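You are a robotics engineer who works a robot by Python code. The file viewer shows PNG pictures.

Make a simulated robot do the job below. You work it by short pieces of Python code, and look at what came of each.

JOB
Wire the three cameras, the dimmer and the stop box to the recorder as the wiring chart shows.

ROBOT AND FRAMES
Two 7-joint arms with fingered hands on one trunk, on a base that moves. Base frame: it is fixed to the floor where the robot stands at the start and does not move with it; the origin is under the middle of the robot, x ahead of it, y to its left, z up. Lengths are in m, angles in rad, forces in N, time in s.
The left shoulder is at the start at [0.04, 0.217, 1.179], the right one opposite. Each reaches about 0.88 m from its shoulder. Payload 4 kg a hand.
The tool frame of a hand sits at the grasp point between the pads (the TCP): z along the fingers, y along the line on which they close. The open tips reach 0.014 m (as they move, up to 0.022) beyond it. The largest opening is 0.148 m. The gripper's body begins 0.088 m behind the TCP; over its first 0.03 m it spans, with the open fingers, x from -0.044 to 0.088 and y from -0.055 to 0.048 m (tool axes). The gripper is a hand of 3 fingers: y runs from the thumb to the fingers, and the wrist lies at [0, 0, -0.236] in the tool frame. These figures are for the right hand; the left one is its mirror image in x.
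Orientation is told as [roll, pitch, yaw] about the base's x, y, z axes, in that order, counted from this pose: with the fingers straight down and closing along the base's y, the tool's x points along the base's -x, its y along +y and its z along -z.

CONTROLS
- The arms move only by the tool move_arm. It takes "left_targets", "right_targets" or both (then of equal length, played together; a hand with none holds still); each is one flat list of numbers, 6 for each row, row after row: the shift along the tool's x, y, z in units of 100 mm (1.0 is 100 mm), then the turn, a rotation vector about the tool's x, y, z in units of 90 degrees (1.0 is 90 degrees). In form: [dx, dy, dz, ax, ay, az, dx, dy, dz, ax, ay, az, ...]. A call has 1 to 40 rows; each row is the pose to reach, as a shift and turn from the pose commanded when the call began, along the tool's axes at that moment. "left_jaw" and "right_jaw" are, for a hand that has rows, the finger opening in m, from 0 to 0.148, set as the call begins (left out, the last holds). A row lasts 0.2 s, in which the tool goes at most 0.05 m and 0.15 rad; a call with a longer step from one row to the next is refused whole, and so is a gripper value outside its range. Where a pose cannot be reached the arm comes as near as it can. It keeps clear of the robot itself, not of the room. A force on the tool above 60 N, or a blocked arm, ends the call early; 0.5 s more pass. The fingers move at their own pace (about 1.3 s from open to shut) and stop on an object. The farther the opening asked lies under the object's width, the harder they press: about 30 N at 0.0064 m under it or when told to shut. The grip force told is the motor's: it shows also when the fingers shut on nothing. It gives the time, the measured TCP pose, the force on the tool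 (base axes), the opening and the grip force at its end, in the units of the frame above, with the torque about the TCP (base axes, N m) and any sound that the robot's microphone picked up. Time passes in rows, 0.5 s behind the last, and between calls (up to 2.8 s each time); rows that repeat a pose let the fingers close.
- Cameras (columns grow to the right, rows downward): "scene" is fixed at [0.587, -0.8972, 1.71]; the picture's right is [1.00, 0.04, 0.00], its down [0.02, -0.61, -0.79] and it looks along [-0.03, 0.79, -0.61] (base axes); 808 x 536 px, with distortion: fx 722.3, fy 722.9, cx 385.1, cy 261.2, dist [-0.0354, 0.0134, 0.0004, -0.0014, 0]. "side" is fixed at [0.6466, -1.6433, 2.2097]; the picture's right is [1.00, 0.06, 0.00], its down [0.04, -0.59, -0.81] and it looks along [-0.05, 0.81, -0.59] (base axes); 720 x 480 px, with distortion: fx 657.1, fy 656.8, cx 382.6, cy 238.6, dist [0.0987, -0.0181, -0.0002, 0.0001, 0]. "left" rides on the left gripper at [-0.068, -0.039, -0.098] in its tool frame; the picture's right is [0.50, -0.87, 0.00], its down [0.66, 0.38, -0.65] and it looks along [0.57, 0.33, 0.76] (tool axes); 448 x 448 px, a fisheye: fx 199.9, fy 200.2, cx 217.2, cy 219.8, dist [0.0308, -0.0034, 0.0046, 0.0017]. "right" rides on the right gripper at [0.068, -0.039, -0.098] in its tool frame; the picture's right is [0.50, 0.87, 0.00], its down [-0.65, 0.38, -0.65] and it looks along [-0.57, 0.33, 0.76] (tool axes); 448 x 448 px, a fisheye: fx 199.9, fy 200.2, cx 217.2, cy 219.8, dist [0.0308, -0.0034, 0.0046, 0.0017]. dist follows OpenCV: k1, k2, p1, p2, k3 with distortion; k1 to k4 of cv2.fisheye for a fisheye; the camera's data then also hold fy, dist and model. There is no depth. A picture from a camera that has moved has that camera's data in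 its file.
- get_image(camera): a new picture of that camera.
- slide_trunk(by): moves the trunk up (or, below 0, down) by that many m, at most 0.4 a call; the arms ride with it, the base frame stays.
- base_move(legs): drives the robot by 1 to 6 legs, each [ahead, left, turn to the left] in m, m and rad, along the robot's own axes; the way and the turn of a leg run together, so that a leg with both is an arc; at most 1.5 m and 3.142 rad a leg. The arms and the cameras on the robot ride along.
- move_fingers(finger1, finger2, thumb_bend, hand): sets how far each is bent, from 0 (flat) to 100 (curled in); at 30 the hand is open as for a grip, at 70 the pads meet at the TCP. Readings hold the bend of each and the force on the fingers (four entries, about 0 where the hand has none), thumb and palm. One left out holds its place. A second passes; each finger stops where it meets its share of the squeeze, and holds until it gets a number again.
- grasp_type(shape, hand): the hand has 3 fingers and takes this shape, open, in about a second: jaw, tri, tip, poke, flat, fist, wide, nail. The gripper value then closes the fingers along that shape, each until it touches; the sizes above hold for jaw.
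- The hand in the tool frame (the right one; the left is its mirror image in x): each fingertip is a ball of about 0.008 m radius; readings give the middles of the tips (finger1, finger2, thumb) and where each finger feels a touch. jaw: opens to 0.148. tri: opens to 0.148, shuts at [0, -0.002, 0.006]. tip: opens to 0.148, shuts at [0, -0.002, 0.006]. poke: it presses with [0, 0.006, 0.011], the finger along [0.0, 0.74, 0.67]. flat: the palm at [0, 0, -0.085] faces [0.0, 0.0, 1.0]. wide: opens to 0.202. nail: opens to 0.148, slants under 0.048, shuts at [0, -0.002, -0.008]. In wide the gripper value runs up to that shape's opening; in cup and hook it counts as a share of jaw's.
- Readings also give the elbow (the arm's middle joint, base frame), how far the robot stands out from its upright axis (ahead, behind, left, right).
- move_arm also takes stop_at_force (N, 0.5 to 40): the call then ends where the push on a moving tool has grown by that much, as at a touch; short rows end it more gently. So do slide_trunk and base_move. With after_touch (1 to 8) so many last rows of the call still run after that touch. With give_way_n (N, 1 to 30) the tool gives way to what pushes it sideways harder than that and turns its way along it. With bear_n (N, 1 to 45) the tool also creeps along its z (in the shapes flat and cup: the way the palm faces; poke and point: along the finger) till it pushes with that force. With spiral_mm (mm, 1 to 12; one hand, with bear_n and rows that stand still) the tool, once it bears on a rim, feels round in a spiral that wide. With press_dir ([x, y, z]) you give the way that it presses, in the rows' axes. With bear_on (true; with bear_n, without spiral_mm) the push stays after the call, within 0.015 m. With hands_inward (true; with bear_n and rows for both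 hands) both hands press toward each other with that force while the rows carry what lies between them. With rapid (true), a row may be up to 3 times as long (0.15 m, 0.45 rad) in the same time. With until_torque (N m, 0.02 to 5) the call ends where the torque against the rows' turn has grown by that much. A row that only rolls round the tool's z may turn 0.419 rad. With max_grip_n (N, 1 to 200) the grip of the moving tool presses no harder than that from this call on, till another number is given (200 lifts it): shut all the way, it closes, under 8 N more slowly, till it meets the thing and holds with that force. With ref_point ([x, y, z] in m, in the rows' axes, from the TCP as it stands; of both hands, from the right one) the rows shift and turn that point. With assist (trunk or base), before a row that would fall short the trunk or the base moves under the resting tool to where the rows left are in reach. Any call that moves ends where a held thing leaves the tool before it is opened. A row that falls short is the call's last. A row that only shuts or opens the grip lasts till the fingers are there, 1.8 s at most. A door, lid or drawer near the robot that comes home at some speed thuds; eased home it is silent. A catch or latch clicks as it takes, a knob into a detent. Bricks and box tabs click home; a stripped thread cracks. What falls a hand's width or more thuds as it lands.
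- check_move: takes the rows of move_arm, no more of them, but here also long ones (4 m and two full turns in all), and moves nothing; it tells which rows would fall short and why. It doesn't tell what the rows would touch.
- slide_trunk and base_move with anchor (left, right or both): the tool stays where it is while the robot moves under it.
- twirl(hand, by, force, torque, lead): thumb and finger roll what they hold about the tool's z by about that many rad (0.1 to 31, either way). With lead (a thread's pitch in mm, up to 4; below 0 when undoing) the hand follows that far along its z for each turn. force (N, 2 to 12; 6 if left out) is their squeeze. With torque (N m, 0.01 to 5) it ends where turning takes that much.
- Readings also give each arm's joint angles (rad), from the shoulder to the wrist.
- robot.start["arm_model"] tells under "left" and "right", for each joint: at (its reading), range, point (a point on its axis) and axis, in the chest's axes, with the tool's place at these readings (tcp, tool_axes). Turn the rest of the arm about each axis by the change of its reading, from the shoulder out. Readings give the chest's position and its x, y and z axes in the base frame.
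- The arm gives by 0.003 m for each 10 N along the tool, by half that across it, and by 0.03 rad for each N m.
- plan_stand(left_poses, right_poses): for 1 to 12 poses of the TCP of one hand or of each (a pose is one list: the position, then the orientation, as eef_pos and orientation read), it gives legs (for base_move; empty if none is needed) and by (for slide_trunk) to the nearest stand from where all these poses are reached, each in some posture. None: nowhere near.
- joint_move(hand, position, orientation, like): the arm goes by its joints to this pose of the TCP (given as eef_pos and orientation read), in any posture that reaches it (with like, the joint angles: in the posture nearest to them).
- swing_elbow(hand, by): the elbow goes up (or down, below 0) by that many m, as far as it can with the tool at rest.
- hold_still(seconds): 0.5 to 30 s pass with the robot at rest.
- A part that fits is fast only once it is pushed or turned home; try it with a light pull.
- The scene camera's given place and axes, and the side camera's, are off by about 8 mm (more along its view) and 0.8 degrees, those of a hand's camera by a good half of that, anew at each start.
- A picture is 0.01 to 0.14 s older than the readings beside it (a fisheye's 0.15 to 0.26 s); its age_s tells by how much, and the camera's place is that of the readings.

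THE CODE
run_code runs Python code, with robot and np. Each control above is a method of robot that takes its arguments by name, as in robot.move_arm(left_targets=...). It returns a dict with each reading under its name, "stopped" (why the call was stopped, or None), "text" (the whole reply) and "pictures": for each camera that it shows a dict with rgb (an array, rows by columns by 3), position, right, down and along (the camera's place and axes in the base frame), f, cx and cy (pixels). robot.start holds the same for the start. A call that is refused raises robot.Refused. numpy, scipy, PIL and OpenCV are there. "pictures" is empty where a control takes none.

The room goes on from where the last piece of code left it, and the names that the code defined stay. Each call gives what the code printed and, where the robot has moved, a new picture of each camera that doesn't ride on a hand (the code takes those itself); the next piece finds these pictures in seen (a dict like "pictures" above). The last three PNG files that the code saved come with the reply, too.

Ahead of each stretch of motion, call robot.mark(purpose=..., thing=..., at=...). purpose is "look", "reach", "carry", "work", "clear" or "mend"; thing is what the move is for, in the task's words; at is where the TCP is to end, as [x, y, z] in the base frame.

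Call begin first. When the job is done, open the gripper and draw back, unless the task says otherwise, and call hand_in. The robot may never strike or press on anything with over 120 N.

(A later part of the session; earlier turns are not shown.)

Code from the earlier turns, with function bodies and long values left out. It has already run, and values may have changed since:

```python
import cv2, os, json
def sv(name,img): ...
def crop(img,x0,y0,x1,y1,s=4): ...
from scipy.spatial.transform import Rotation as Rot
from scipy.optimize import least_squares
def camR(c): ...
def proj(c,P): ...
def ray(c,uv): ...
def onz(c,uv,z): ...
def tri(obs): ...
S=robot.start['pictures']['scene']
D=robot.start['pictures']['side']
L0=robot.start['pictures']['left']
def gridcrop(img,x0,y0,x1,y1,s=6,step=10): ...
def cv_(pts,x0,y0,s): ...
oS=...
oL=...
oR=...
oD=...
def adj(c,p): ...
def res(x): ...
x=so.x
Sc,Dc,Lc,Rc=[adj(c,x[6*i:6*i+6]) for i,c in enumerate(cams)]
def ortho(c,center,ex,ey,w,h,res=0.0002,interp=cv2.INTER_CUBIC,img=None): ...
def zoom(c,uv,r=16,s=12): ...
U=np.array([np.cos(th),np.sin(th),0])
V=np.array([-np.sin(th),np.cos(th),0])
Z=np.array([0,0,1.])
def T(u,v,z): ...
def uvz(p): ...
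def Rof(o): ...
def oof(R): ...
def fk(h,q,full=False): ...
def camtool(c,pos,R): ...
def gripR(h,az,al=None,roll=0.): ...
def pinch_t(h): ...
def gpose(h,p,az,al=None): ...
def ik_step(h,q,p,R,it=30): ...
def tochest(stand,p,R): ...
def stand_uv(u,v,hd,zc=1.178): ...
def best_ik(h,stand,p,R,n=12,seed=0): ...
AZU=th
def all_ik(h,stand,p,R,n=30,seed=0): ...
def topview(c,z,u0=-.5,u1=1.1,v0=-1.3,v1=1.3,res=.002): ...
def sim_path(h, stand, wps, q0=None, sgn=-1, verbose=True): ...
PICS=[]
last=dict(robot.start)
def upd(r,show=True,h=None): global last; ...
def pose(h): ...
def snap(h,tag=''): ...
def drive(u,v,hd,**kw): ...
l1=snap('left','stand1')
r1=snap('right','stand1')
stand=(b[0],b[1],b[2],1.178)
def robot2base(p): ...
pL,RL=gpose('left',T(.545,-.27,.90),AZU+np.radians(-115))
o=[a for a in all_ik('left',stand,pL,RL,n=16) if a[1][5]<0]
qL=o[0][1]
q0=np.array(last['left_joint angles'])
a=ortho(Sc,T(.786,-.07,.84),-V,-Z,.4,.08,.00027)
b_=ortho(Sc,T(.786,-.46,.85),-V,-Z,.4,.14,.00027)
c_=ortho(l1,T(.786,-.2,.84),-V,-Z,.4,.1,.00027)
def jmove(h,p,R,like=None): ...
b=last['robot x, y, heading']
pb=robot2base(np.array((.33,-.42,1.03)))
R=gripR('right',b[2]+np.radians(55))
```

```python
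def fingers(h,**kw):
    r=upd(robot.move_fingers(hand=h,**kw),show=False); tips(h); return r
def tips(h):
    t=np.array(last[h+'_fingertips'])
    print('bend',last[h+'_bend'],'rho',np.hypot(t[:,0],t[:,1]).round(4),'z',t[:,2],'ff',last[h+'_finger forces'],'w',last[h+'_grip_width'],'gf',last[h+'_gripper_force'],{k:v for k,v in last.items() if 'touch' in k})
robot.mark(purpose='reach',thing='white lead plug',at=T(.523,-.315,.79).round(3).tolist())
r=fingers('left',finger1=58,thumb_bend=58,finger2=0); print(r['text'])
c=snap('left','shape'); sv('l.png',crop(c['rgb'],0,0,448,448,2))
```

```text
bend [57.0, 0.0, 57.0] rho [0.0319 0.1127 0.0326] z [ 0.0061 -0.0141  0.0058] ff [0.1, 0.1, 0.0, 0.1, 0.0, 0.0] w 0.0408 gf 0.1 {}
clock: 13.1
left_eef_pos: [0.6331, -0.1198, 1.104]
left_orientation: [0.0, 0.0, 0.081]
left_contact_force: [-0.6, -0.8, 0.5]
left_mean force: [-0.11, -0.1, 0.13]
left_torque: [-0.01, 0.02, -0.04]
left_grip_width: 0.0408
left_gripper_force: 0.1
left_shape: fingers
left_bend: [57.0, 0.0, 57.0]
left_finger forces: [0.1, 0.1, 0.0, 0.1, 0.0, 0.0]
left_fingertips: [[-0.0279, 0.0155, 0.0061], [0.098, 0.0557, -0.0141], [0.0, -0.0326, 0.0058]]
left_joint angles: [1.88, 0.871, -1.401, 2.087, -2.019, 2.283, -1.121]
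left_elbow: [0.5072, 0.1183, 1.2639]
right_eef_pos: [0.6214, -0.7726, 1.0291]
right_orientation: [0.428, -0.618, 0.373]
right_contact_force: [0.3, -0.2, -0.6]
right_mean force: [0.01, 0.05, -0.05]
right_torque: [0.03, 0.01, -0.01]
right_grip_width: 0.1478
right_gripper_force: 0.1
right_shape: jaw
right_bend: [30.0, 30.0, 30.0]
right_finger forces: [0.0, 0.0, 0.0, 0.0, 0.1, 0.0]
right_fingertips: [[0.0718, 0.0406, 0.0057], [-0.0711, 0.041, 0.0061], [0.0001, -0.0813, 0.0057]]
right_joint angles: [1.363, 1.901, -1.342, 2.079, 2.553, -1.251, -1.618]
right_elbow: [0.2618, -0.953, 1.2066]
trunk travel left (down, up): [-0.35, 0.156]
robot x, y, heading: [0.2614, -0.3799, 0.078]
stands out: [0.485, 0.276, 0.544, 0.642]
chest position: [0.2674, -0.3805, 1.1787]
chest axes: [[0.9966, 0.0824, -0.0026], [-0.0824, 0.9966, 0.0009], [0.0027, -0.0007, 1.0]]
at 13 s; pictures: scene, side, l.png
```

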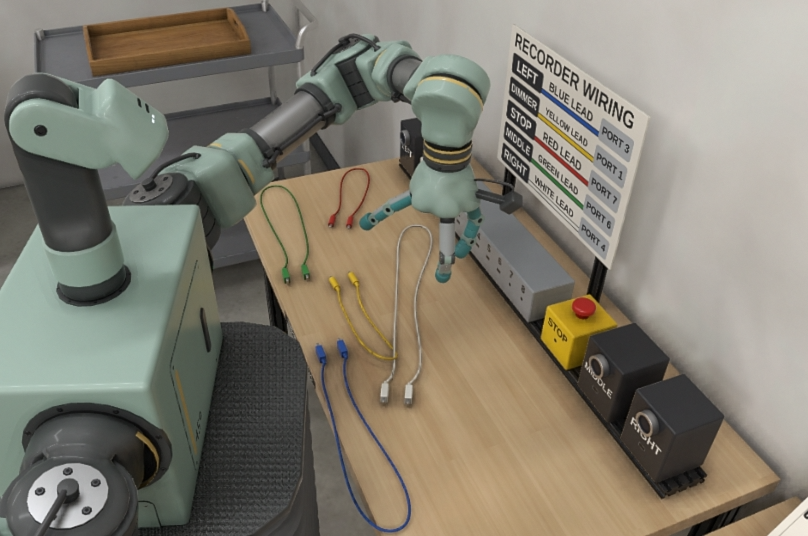

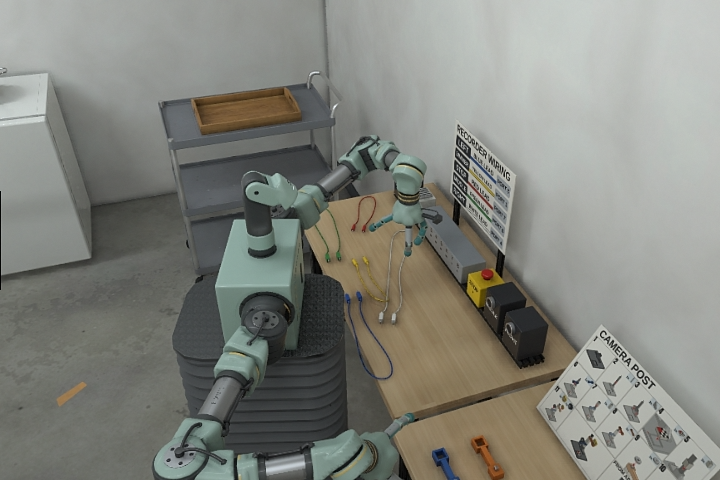

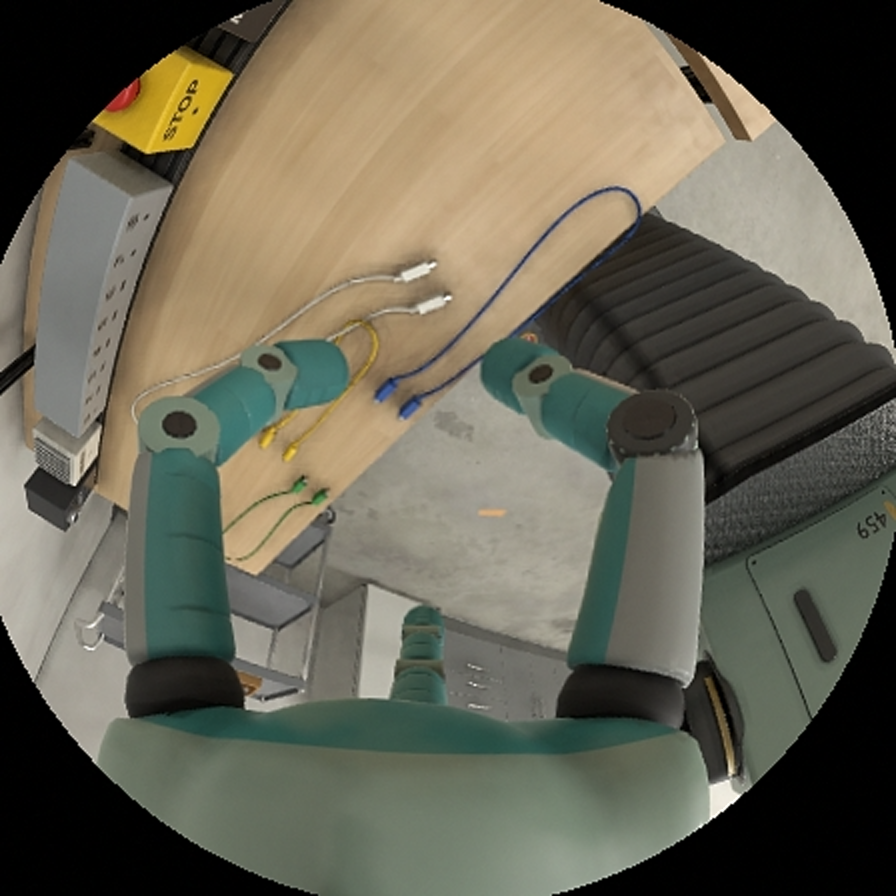

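```python
chS=cv_(dict(tl=(401,44),tr=(811,319),br=(692,779),bl=(351,441)),380,10,3)
chD=dict(tl=(457,120),tr=(515.3,174.5),br=(504.5,254),bl=(450,191))
for k in chS:
    p,e=tri([(Sc,chS[k]),(Dc,np.array(chD[k]))]); print(k,uvz(p),e)
for k in chS:
    d=ray(Sc,chS[k])[0]; t=(0.875-Sc['position']@U)/(d@U); print(k,uvz(Sc['position']+t*d))
stand=(b[0],b[1],b[2],1.178)
pL,RL=gpose('left',T(.535,-.285,.93),AZU+np.radians(-115))
o=[a for a in all_ik('left',stand,pL,RL,n=20) if a[1][5]<0 and a[0]>.15]
for a in o[:5]: print(round(a[0],2),a[1].round(2))
qL=o[0][1]; q0=np.array(last['left_joint angles']); Rb=Rot.from_euler('z',b[2]).as_matrix()
for s in np.linspace(0,1,13):
    t,Rr=fk('left',q0*(1-s)+qL*s); print(uvz(robot2base(t+[0,0,1.178])).round(2),uvz(robot2base(t+Rr@[.098,.056,-.014]+[0,0,1.178])).round(2),uvz(robot2base(t+Rr@[-.08,-.045,-.098]+[0,0,1.178])).round(2))
```

```text
tl [0.9259 0.1361 1.2035] [array([1.1, 0.9]), array([-0.6, -0.5])]
tr [ 0.9209 -0.2848  1.2101] [array([-0.3, -1.1]), array([0.2, 0.5])]
br [ 0.9267 -0.2783  0.9044] [array([ 0.2, -0.7]), array([-0.1,  0.4])]
bl [0.9365 0.1622 0.8934] [array([0.1, 0.1]), array([-0. , -0.1])]
tl [0.875  0.0586 1.2379]
tr [ 0.875  -0.3339  1.2395]
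br [ 0.875  -0.3325  0.9582]
bl [0.875  0.0634 0.9592]
0.3 [ 0.75  1.33 -0.8   1.89  2.56 -1.6  -1.83]
0.28 [ 1.09  1.38 -1.22  1.89  2.59 -1.48 -1.94]
[ 0.52 -0.36  1.11] [ 0.45 -0.28  1.12] [ 0.58 -0.43  1.21]
[ 0.48 -0.4   1.1 ] [ 0.43 -0.3   1.11] [ 0.55 -0.46  1.2 ]
[ 0.44 -0.44  1.13] [ 0.4  -0.34  1.11] [ 0.53 -0.48  1.23]
[ 0.43 -0.48  1.19] [ 0.38 -0.39  1.14] [ 0.54 -0.48  1.27]
[ 0.46 -0.5   1.25] [ 0.38 -0.43  1.2 ] [ 0.58 -0.46  1.3 ]
[ 0.52 -0.5   1.3 ] [ 0.42 -0.47  1.26] [ 0.64 -0.43  1.3 ]
[ 0.61 -0.48  1.3 ] [ 0.5  -0.48  1.29] [ 0.7  -0.38  1.27]
[ 0.7  -0.45  1.26] [ 0.59 -0.48  1.28] [ 0.74 -0.33  1.21]
[ 0.75 -0.41  1.18] [ 0.66 -0.46  1.22] [ 0.75 -0.28  1.14]
[ 0.75 -0.37  1.08] [ 0.68 -0.44  1.14] [ 0.73 -0.24  1.06]
[ 0.7  -0.34  1.  ] [ 0.65 -0.42  1.07] [ 0.69 -0.21  1.01]
[ 0.62 -0.31  0.95] [ 0.58 -0.39  1.03] [ 0.64 -0.18  0.97]
[ 0.53 -0.29  0.94] [ 0.5  -0.35  1.03] [ 0.59 -0.16  0.95]
at 13 s; pictures: none, as the robot has not moved
```

```python
robot.mark(purpose='reach',thing='white lead plug',at=pL.round(3).tolist())
try:
    r=jmove('left',pL,RL,[1.0,1.37,-1.1,1.89,2.58,-1.52,-1.9])
    c=snap('left','pre1'); sv('l.png',crop(c['rgb'],0,0,448,448,3))
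    print(pL,last['left_eef_pos'],oof(RL),last['left_orientation'])
except robot.Refused as e: print('refused',e)
```

```text
t 19.9 left uvz [ 0.5359 -0.2845  0.9419] F [0.3 0.5 0.3] w 0.0409 gf 0.1 q [ 0.95  1.38 -1.05  1.92  2.57 -1.5  -1.9 ]
[ 0.6043 -0.0477  0.9424] [0.605, -0.0466, 0.9419] [0.423  0.6181 2.2062] [0.421, 0.615, 2.207]
at 20 s; pictures: scene, side, l.png
```

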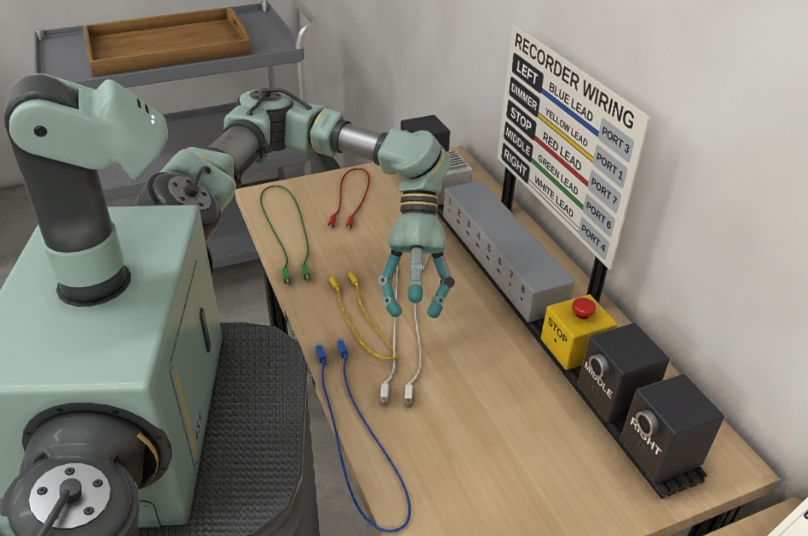

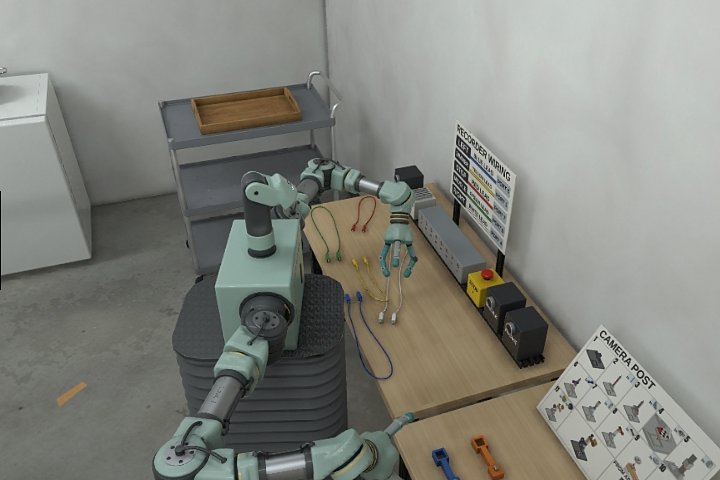

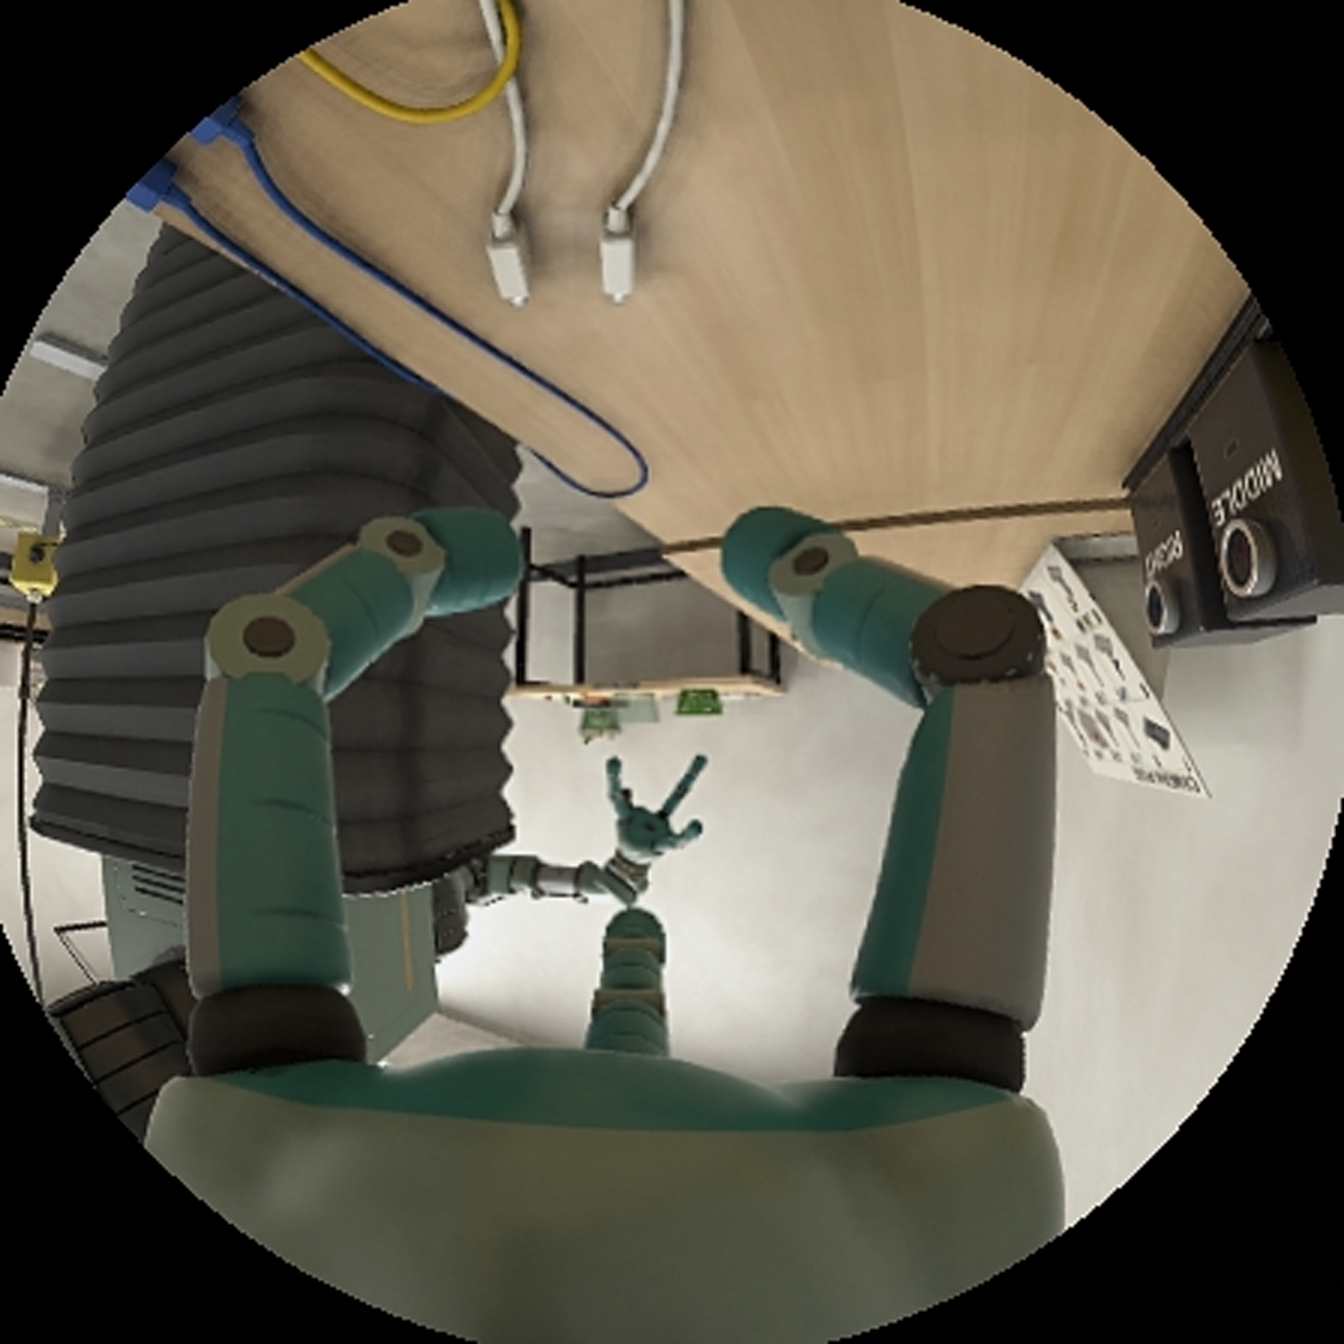

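```python
pre1=c
sv('a.png',gridcrop(pre1['rgb'],150,55,225,110,18,5))
sv('b.png',np.hstack([gridcrop(pre1['rgb'],375,125,435,205,10,5),gridcrop(pre1['rgb'],35,20,95,100,10,5)]))
sv('c.png',gridcrop(seen['scene']['rgb'],360,235,470,335,10))
```

```text
at 20 s; pictures: a.png, b.png, c.png
```

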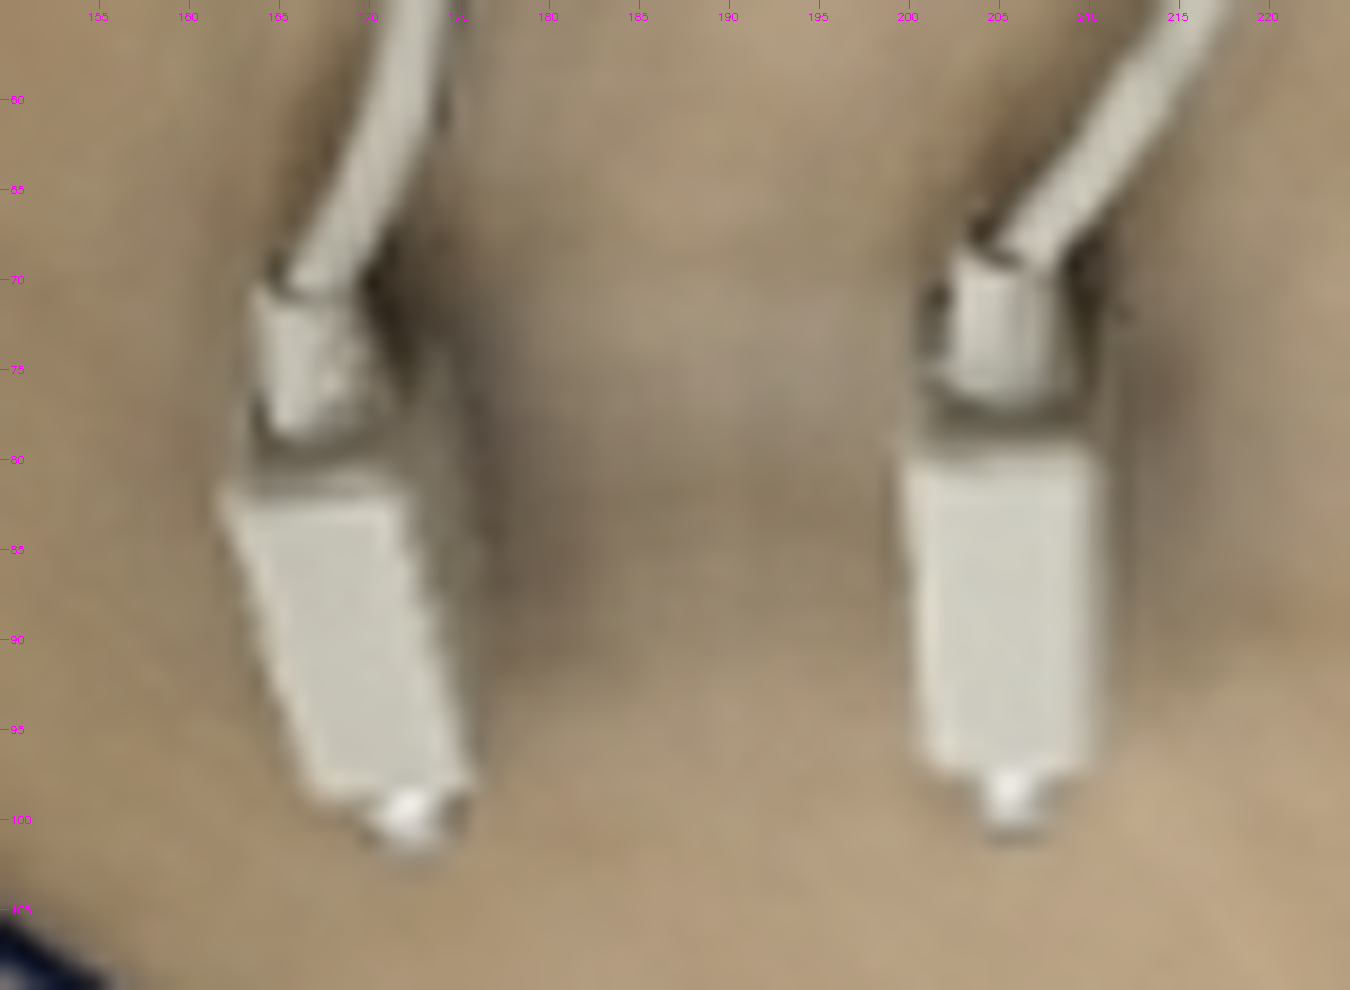

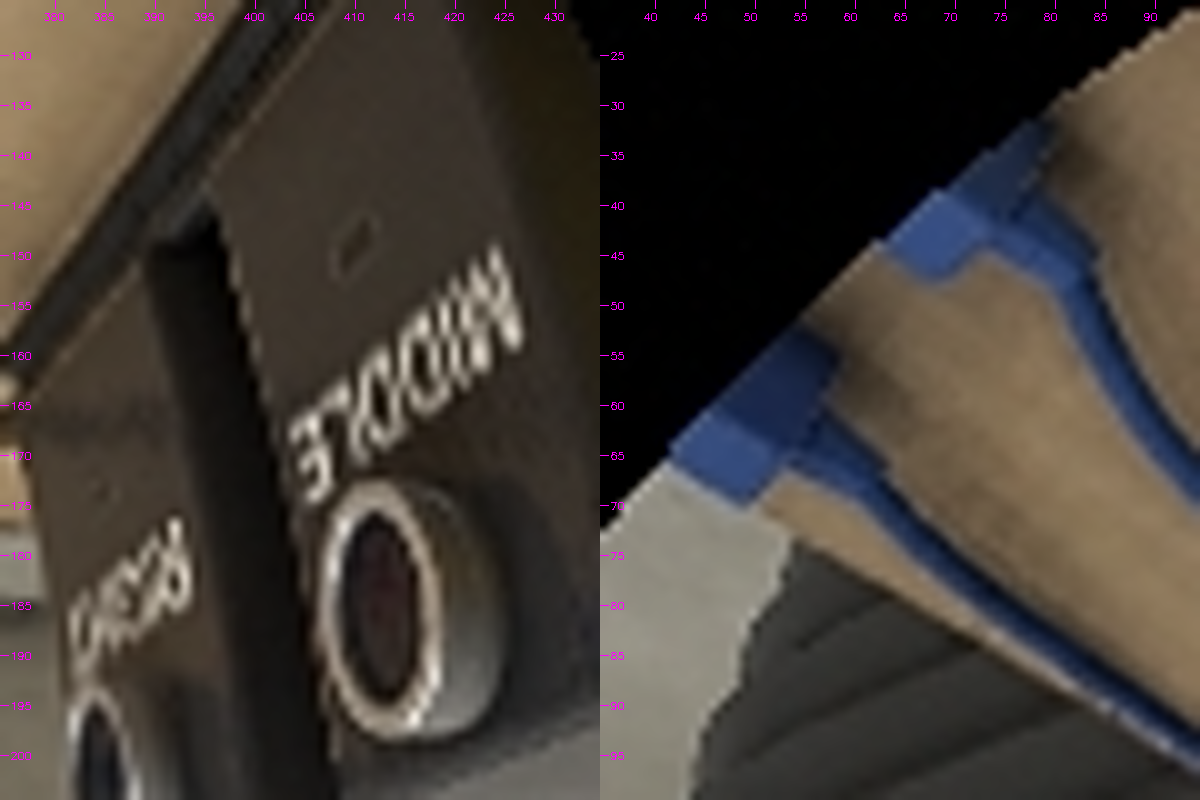

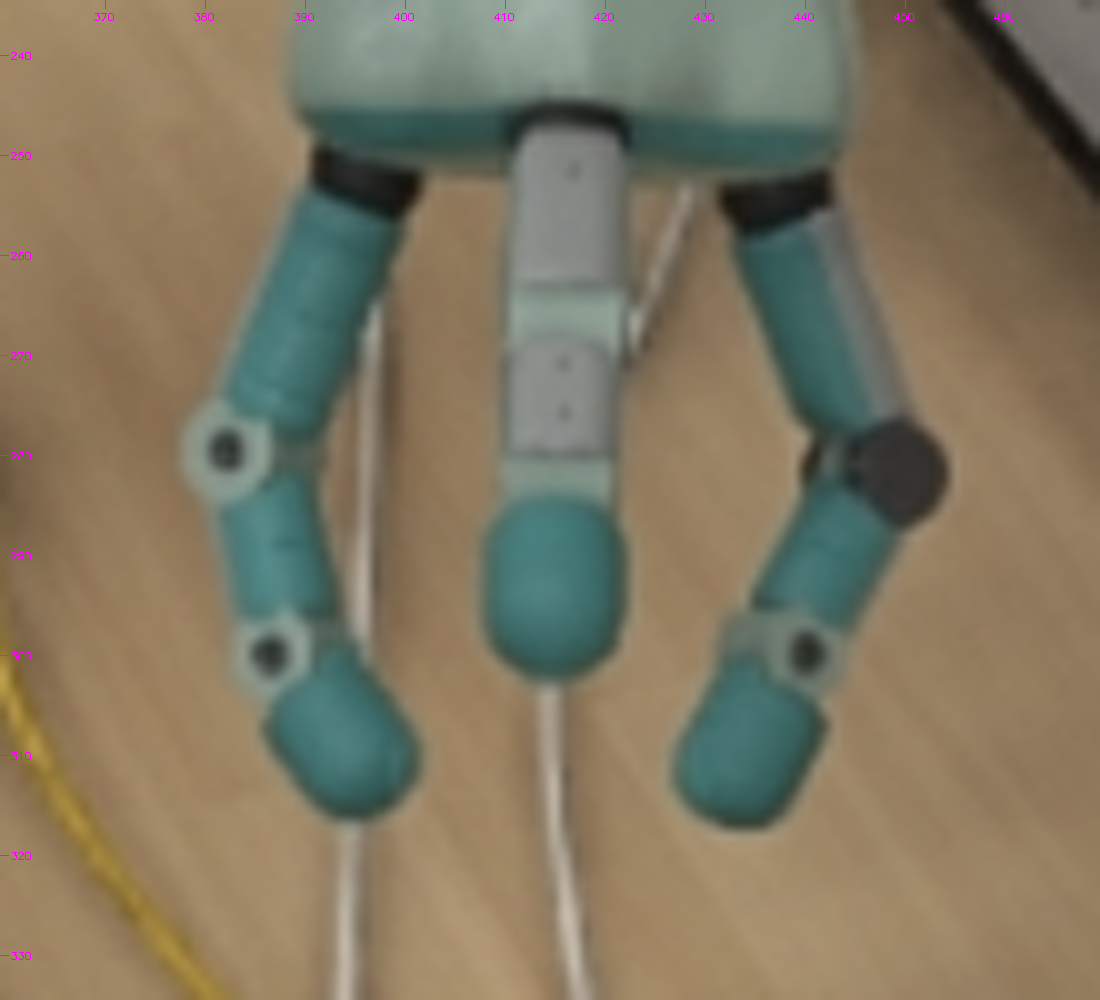

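```python
sv('a.png',np.hstack([gridcrop(l1['rgb'],30,30,130,220,7),gridcrop(L0['rgb'],0,30,100,220,7)]))
sv('b.png',gridcrop(r1['rgb'],180,150,430,300,6))
for c in PICS:
    t=camtool(c,c['tcp'],c['R']); print(c['hand'],c['tag'],t['position'],t['along'],t['right'])
```

```text
left start [-0.0698 -0.0407 -0.0967] [0.5654 0.3245 0.7584] [ 0.4992 -0.8665 -0.0013]
right start [ 0.0697 -0.0393 -0.0965] [-0.567   0.3266  0.7562] [0.4998 0.8661 0.0006]
left stand1 [-0.0686 -0.0387 -0.0963] [0.5701 0.3262 0.754 ] [ 0.4991 -0.8666 -0.0025]
right stand1 [ 0.0681 -0.0416 -0.0957] [-0.5676  0.3274  0.7555] [0.501  0.8654 0.0014]
left shape [-0.0698 -0.0406 -0.0974] [0.5686 0.3263 0.7552] [ 0.4991 -0.8665 -0.0015]
left pre1 [-0.0686 -0.0396 -0.0964] [0.5672 0.3258 0.7565] [ 0.4994 -0.8664 -0.0013]
at 20 s; pictures: a.png, b.png
```

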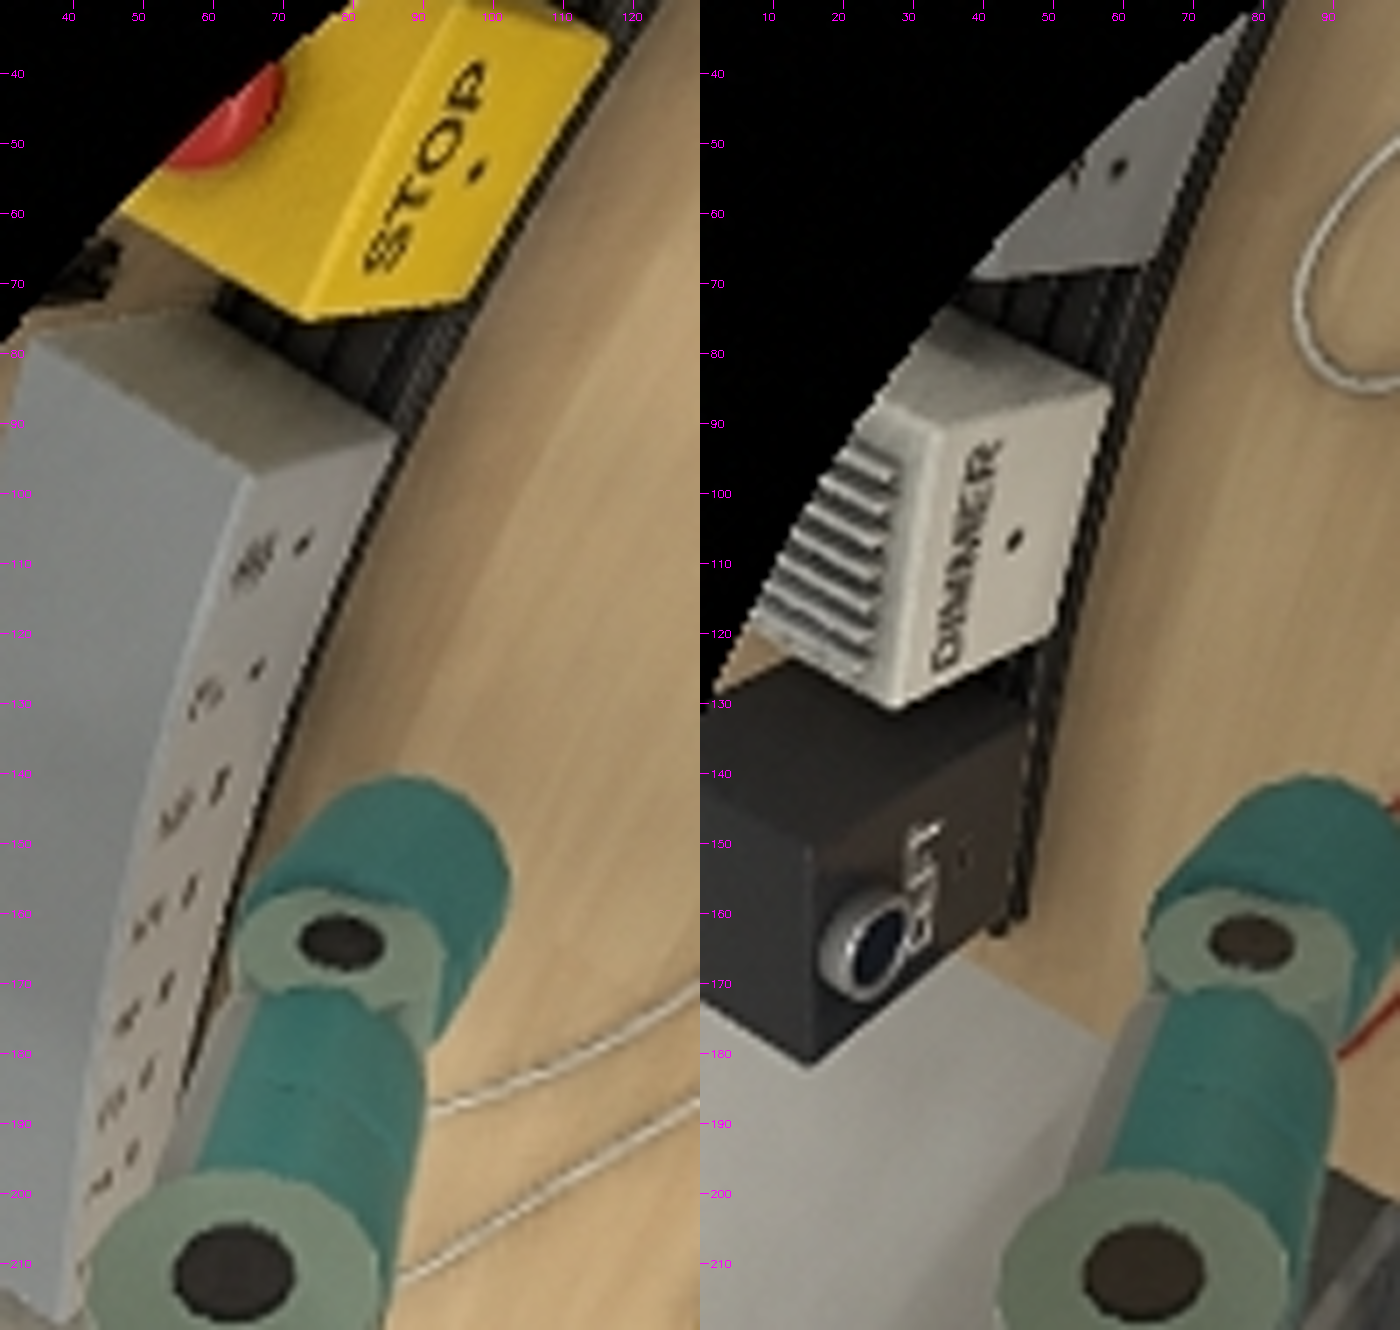

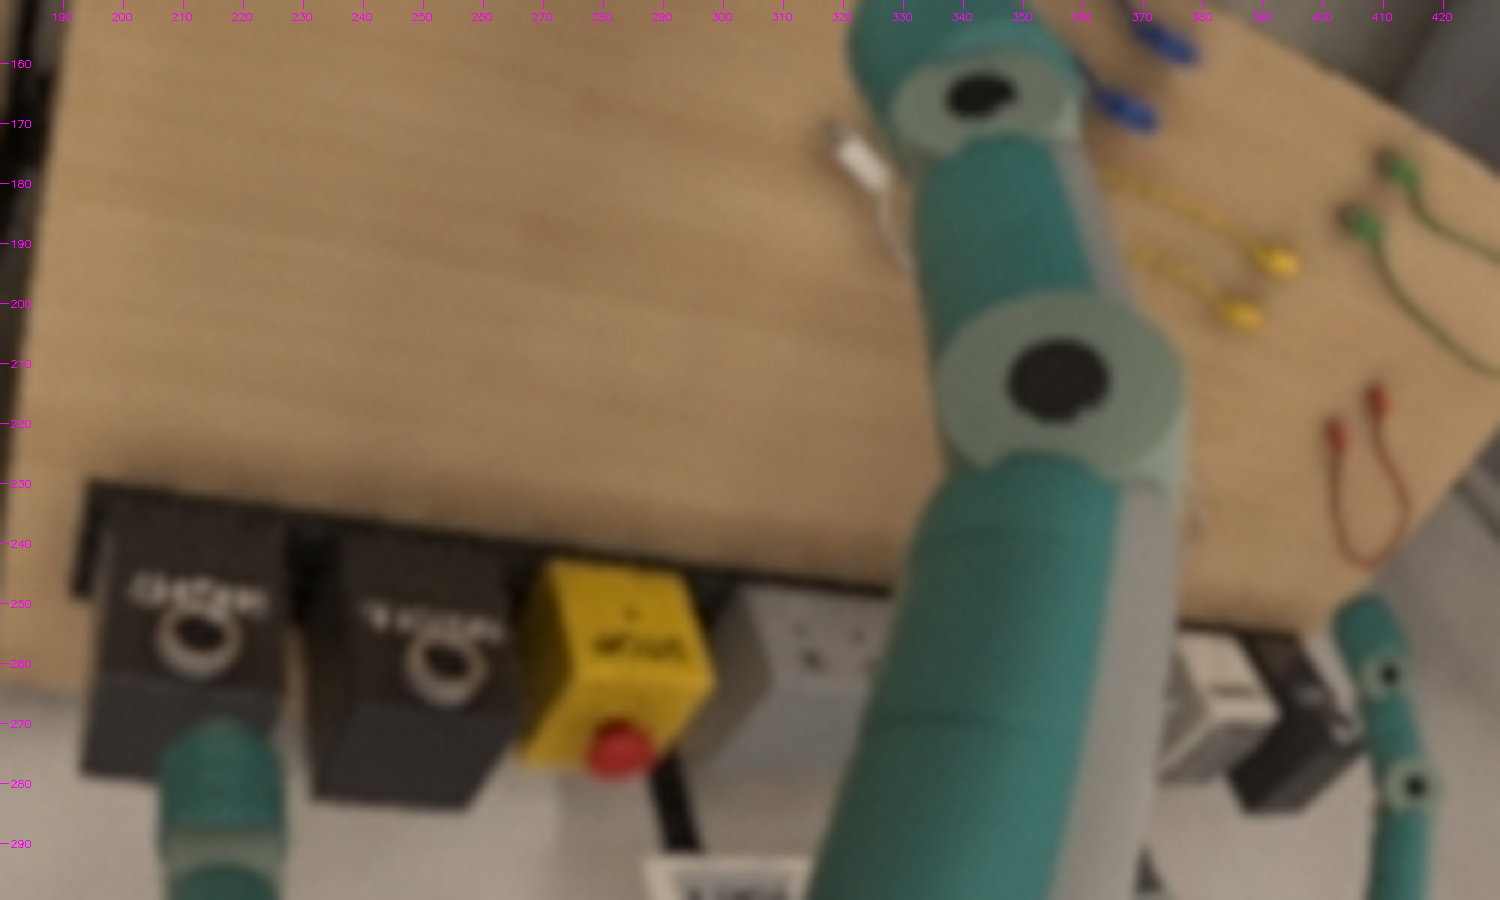

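```python
NOM={}
for h in('left','right'):
    ts=[camtool(c,c['tcp'],c['R']) for c in PICS if c['hand']==h]
    M=Rot.from_matrix(np.array([camR(t).T for t in ts])).mean().as_matrix()
    NOM[h]=(np.mean([t['position'] for t in ts],0),M)
def handpose(c):
    # mean of the two noisy measurements of the tool pose
    p0,M=NOM[c['hand']]; R2=Rot.from_matrix(camR(c).T).as_matrix()@M.T
    Rm=Rot.from_matrix(np.array([c['R'],R2])).mean().as_matrix()
    return (c['tcp']+c['position']-Rm@p0)/2,Rm
def mountcam(c,m,dp=np.zeros(6),hp=None):
    p0,M=NOM[c['hand']]; p,R=handpose(c) if hp is None else hp
    p=p+dp[:3]; R=Rot.from_rotvec(dp[3:]).as_matrix()@R
    Rc_=R@Rot.from_rotvec(m[3:]).as_matrix()@M
    d=dict(c); d['position']=p+R@(p0+m[:3]); d['right'],d['down'],d['along']=Rc_.T; d['tcp']=p; d['R']=R
    return d
byt={(c['hand'],c['tag']):c for c in PICS}
OB={}
OB['S']=dict(oS); OB['D']=dict(oD)
for k in('recA','recB','recC','recD','rA','rB','rC','rD','mA','mB'): OB['D'].pop(k); OB['S'].pop(k)
OB['S'].update(cv_(dict(w1rR=(167,107),w1rL=(249,110),w1fR=(154,272),w1fL=(235,275),w1bR=(147,338),w1bL=(235,340)),368,374,12))
OB['S'].update(cv_(dict(w2rR=(165,102),w2rL=(248,105),w2fR=(155,272),w2fL=(240,274),w2bR=(150,340),w2bL=(238,342)),392,376,12))
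OB[('left','start')]=dict(oL); OB[('left','start')].update(cv_(dict(dim=(315,541),p1=(419,168),LEFT=(263,857)),0,30,7))
OB[('right','start')]=dict(oR)
o=cv_(dict(stop=(475,173),p8=(302,545),p7=(257,671),p6=(219,786),p5=(189,893),p4=(167,989),p3=(148,1074),p2=(131,1155)),30,30,7)
o.update(cv_(dict(w2rL=(613,260),w2rR=(638,305),w2fL=(768,190),w2fR=(795,243),w1rL=(708,458),w1rR=(733,506),w1fL=(853,390),w1fR=(880,440),b2=(523,960),b1=(663,1060)),150,115,12))
OB[('left','stand1')]=o
o=cv_(dict(w2rR=(902,452),w2rL=(1100,447),w2fR=(922,772),w2fL=(1090,770),w1rR=(218,492),w1rL=(405,487),w1fR=(305,802),w1fL=(475,787)),150,55,18)
o.update(cv_(dict(mid=(355,247),rig=(107,490)),375,125,10))
OB[('left','pre1')]=o
OB[('right','stand1')]=cv_(dict(stop=(630,612),p8=(800,630),p7=(858,636),btn=(620,750),y1=(1275,262),y2=(1240,314),b1=(1170,44),b2=(1128,110),r1=(1377,402),r2=(1335,435)),180,150,6)
def bundle(OB,sigpx=.35,extra=None):
    keys=list(OB); hk=[k for k in keys if k not in('S','D')]
    byt={(c['hand'],c['tag']):c for c in PICS}; HP={k:handpose(byt[k]) for k in hk}
    nm=sorted({n for o in OB.values() for n in o if sum(n in oo for oo in OB.values())>=2})
    def cams_(x):
        d={'S':adj(S,x[0:6]),'D':adj(D,x[6:12])}
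        for i,k in enumerate(hk): d[k]=mountcam(byt[k],x[12:18] if k[0]=='left' else x[18:24],x[24+6*i:30+6*i],HP[k])
        return d
    n0=24+6*len(hk); x0=np.zeros(n0); x0[:12]=x[:12]
    C0=cams_(x0); x0=np.r_[x0,np.concatenate([tri([(C0[k],OB[k][n]) for k in keys if n in OB[k]])[0] for n in nm])]
    pri=np.r_[[.006]*3,[.009]*3,[.006]*3,[.009]*3,[.003]*3,[.006]*3,[.003]*3,[.006]*3,np.tile([.0006]*3+[.0015]*3,len(hk))]
    idx={k:([i for i,n in enumerate(nm) if n in OB[k]],np.array([OB[k][n] for n in nm if n in OB[k]])) for k in keys}
    def f(xx):
        C=cams_(xx); Pp=xx[n0:].reshape(-1,3); r=[xx[:n0]/pri]
        for k in keys: r.append(((proj(C[k],Pp[idx[k][0]])-idx[k][1])/sigpx).ravel())
        if extra: r.append(extra(dict(zip(nm,Pp)),xx))
        return np.concatenate(r)
    so=least_squares(f,x0,loss='soft_l1',x_scale='jac'); xx=so.x
    cov=np.linalg.inv(so.jac.T@so.jac); sd=np.sqrt(np.diag(cov))
    print('rms',np.sqrt(np.mean(so.fun[n0:]**2))*sigpx)
    for i,n in enumerate(['S','D','left','right']): print(n,xx[6*i:6*i+6],'+-',sd[6*i:6*i+6])
    return xx,cams_(xx),dict(zip(nm,xx[n0:].reshape(-1,3)))
xx,C,PP=bundle(OB)
for k in PP: print(k,uvz(PP[k]))
for w in('w1','w2'):
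    print(w,'width',np.linalg.norm(PP[w+'rL']-PP[w+'rR']),np.linalg.norm(PP[w+'fL']-PP[w+'fR']),'len',np.linalg.norm(PP[w+'rL']-PP[w+'fL']),np.linalg.norm(PP[w+'rR']-PP[w+'fR']))
    for s in'LR':
        d=ray(C['S'],OB['S'][w+'b'+s])[0]; p=PP[w+'f'+s]; o=C['S']['position']; t=((p-o)[:2]@d[:2])/(d[:2]@d[:2]); print('bottom z',(o+t*d)[2])
```

```text
rms 0.18344182937450998
S [-0.0064 -0.0088 -0.0068 -0.0034 -0.0093 -0.0051] +- [0.0039 0.003  0.0039 0.0029 0.0035 0.0022]
D [ 0.0014  0.0006  0.0029  0.0023 -0.0038 -0.0059] +- [0.0051 0.0043 0.0054 0.0025 0.0031 0.0023]
left [ 0.0032 -0.007   0.001   0.0031  0.0029  0.0025] +- [0.0016 0.0015 0.0025 0.0029 0.0039 0.0025]
right [ 0.002  -0.0004 -0.0026  0.0021  0.0063 -0.0038] +- [0.002  0.0018 0.0027 0.0033 0.0035 0.0025]
b1 [ 0.4044 -0.1824  0.7881]
b2 [ 0.4442 -0.1832  0.786 ]
btn [ 0.8249 -0.3413  0.893 ]
dim [0.7806 0.201  0.8298]
g1 [0.4046 0.0521 0.7881]
g2 [0.4444 0.0484 0.7882]
mid [ 0.7789 -0.4626  0.8317]
p1 [0.7802 0.0838 0.8301]
p2 [0.7797 0.0395 0.8313]
p3 [ 0.7803 -0.0043  0.8306]
p4 [ 0.78   -0.0481  0.8306]
p5 [ 0.7795 -0.0934  0.8317]
p6 [ 0.7797 -0.1376  0.8311]
p7 [ 0.7792 -0.1822  0.8314]
p8 [ 0.7793 -0.2259  0.831 ]
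r1 [0.5519 0.2016 0.7853]
r2 [0.5877 0.1849 0.783 ]
rig [ 0.7797 -0.5823  0.8299]
stop [ 0.779  -0.3426  0.8314]
w1 [ 0.4759 -0.3083  0.7895]
w1fL [ 0.4748 -0.3237  0.792 ]
w1fR [ 0.4645 -0.3192  0.7919]
w1rL [ 0.4875 -0.2977  0.7932]
w1rR [ 0.4774 -0.2925  0.7924]
w2 [ 0.5123 -0.3253  0.7892]
w2fL [ 0.5105 -0.3419  0.7917]
w2fR [ 0.5004 -0.3374  0.7914]
w2rL [ 0.524  -0.3151  0.7924]
w2rR [ 0.5137 -0.3105  0.7921]
y1 [ 0.488  -0.0052  0.7849]
y2 [ 0.5287 -0.0047  0.7841]
w1 width 0.011387966481758051 0.011209669542831206 len 0.029008370848165967 0.029629519870792764
bottom z 0.7780945477427939
bottom z 0.7779438557569383
w2 width 0.011271422837415541 0.011051142201305672 len 0.030027883036766165 0.03002112997304861
bottom z 0.7773573992111655
bottom z 0.7770507978312065
at 20 s; pictures: none, as the robot has not moved
```

```python
from scipy.ndimage import map_coordinates, gaussian_filter
def toolcam(c,m):
    p0,M=NOM[c['hand']]; d=dict(c); d['position']=p0+m[:3]; d['right'],d['down'],d['along']=(Rot.from_rotvec(m[3:]).as_matrix()@M).T; return d
def tealness(img):
    f=img.astype(float); return (f[...,1]-f[...,0])/(f.sum(2)+30)
def tipedges(c,m,i,a0,a1,n=14):
    t=toolcam(c,m); uv=proj(t,c['tips'][i])[0]; rr=200*.0095/np.linalg.norm(c['tips'][i]-t['position']); g=tealness(c['rgb']); out=[]
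    for a in np.radians(np.linspace(a0,a1,n)):
        s=np.arange(rr*.5,rr*1.6,.1); pts=uv+s[:,None]*[np.cos(a),np.sin(a)]
        v=map_coordinates(g,[pts[:,1],pts[:,0]],order=3); dv=-np.gradient(gaussian_filter(v,5)); out.append(pts[np.argmax(dv)])
    return np.array(out)
mL=xx[12:18].copy()
cs=[(byt[('left','start')],[(0,-120,20),(1,-180,0),(2,-200,-60)]),(byt[('left','shape')],[(0,-100,70),(1,-170,-10),(2,-230,-70)])]
TE=[]; ims=[]
for c,specs in cs:
    im=crop(c['rgb'],50,120,380,330,4).copy()
    for i,a0,a1 in specs:
        e=tipedges(c,mL,i,a0,a1); TE.append((c,i,e))
        for p in e: cv2.circle(im,(int((p[0]-50+.5)*4),int((p[1]-120+.5)*4)),2,(255,0,255),-1)
        p=proj(toolcam(c,mL),c['tips'][i])[0]; cv2.circle(im,(int((p[0]-50+.5)*4),int((p[1]-120+.5)*4)),3,(255,255,0),-1)
    ims.append(im)
sv('a.png',np.vstack(ims))
def tipdist(m):
    out=[]
    for c,i,e in TE:
        t=toolcam(c,m); d=ray(t,e); w=c['tips'][i]-t['position']; out.append(np.linalg.norm(np.cross(d,w),axis=1))
    return out
for a in tipdist(mL): print((a*1000).round(1))
```

```text
[11.5 11.5 11.3 11.2 10.9 10.5 10.2 10.   9.6  9.4  9.1  8.8 13.  11.7]
[ 7.6  7.4  7.4  7.5  7.5  7.6  8.   8.9  9.5  9.6 10.4 11.  11.3 11.9]
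[ 5.3  5.4  5.7  6.3  6.7  6.9  7.8  8.3  9.  10.6 11.9 11.4 13.  13. ]
[12.9 12.8 12.3 11.8 10.7  9.9  9.3  8.8  8.7  8.2  7.6  7.2  6.9  6.7]
[ 8.8  8.8  8.5  8.6  8.6  8.9  9.1  9.4  9.4  9.8  9.9 10.4 10.7 10.7]
[ 5.3  5.3  5.4  5.5  5.8  6.3  6.7  7.5  9.4  9.6 10.5 11.7 12.9 13.4]
at 20 s; pictures: a.png
```

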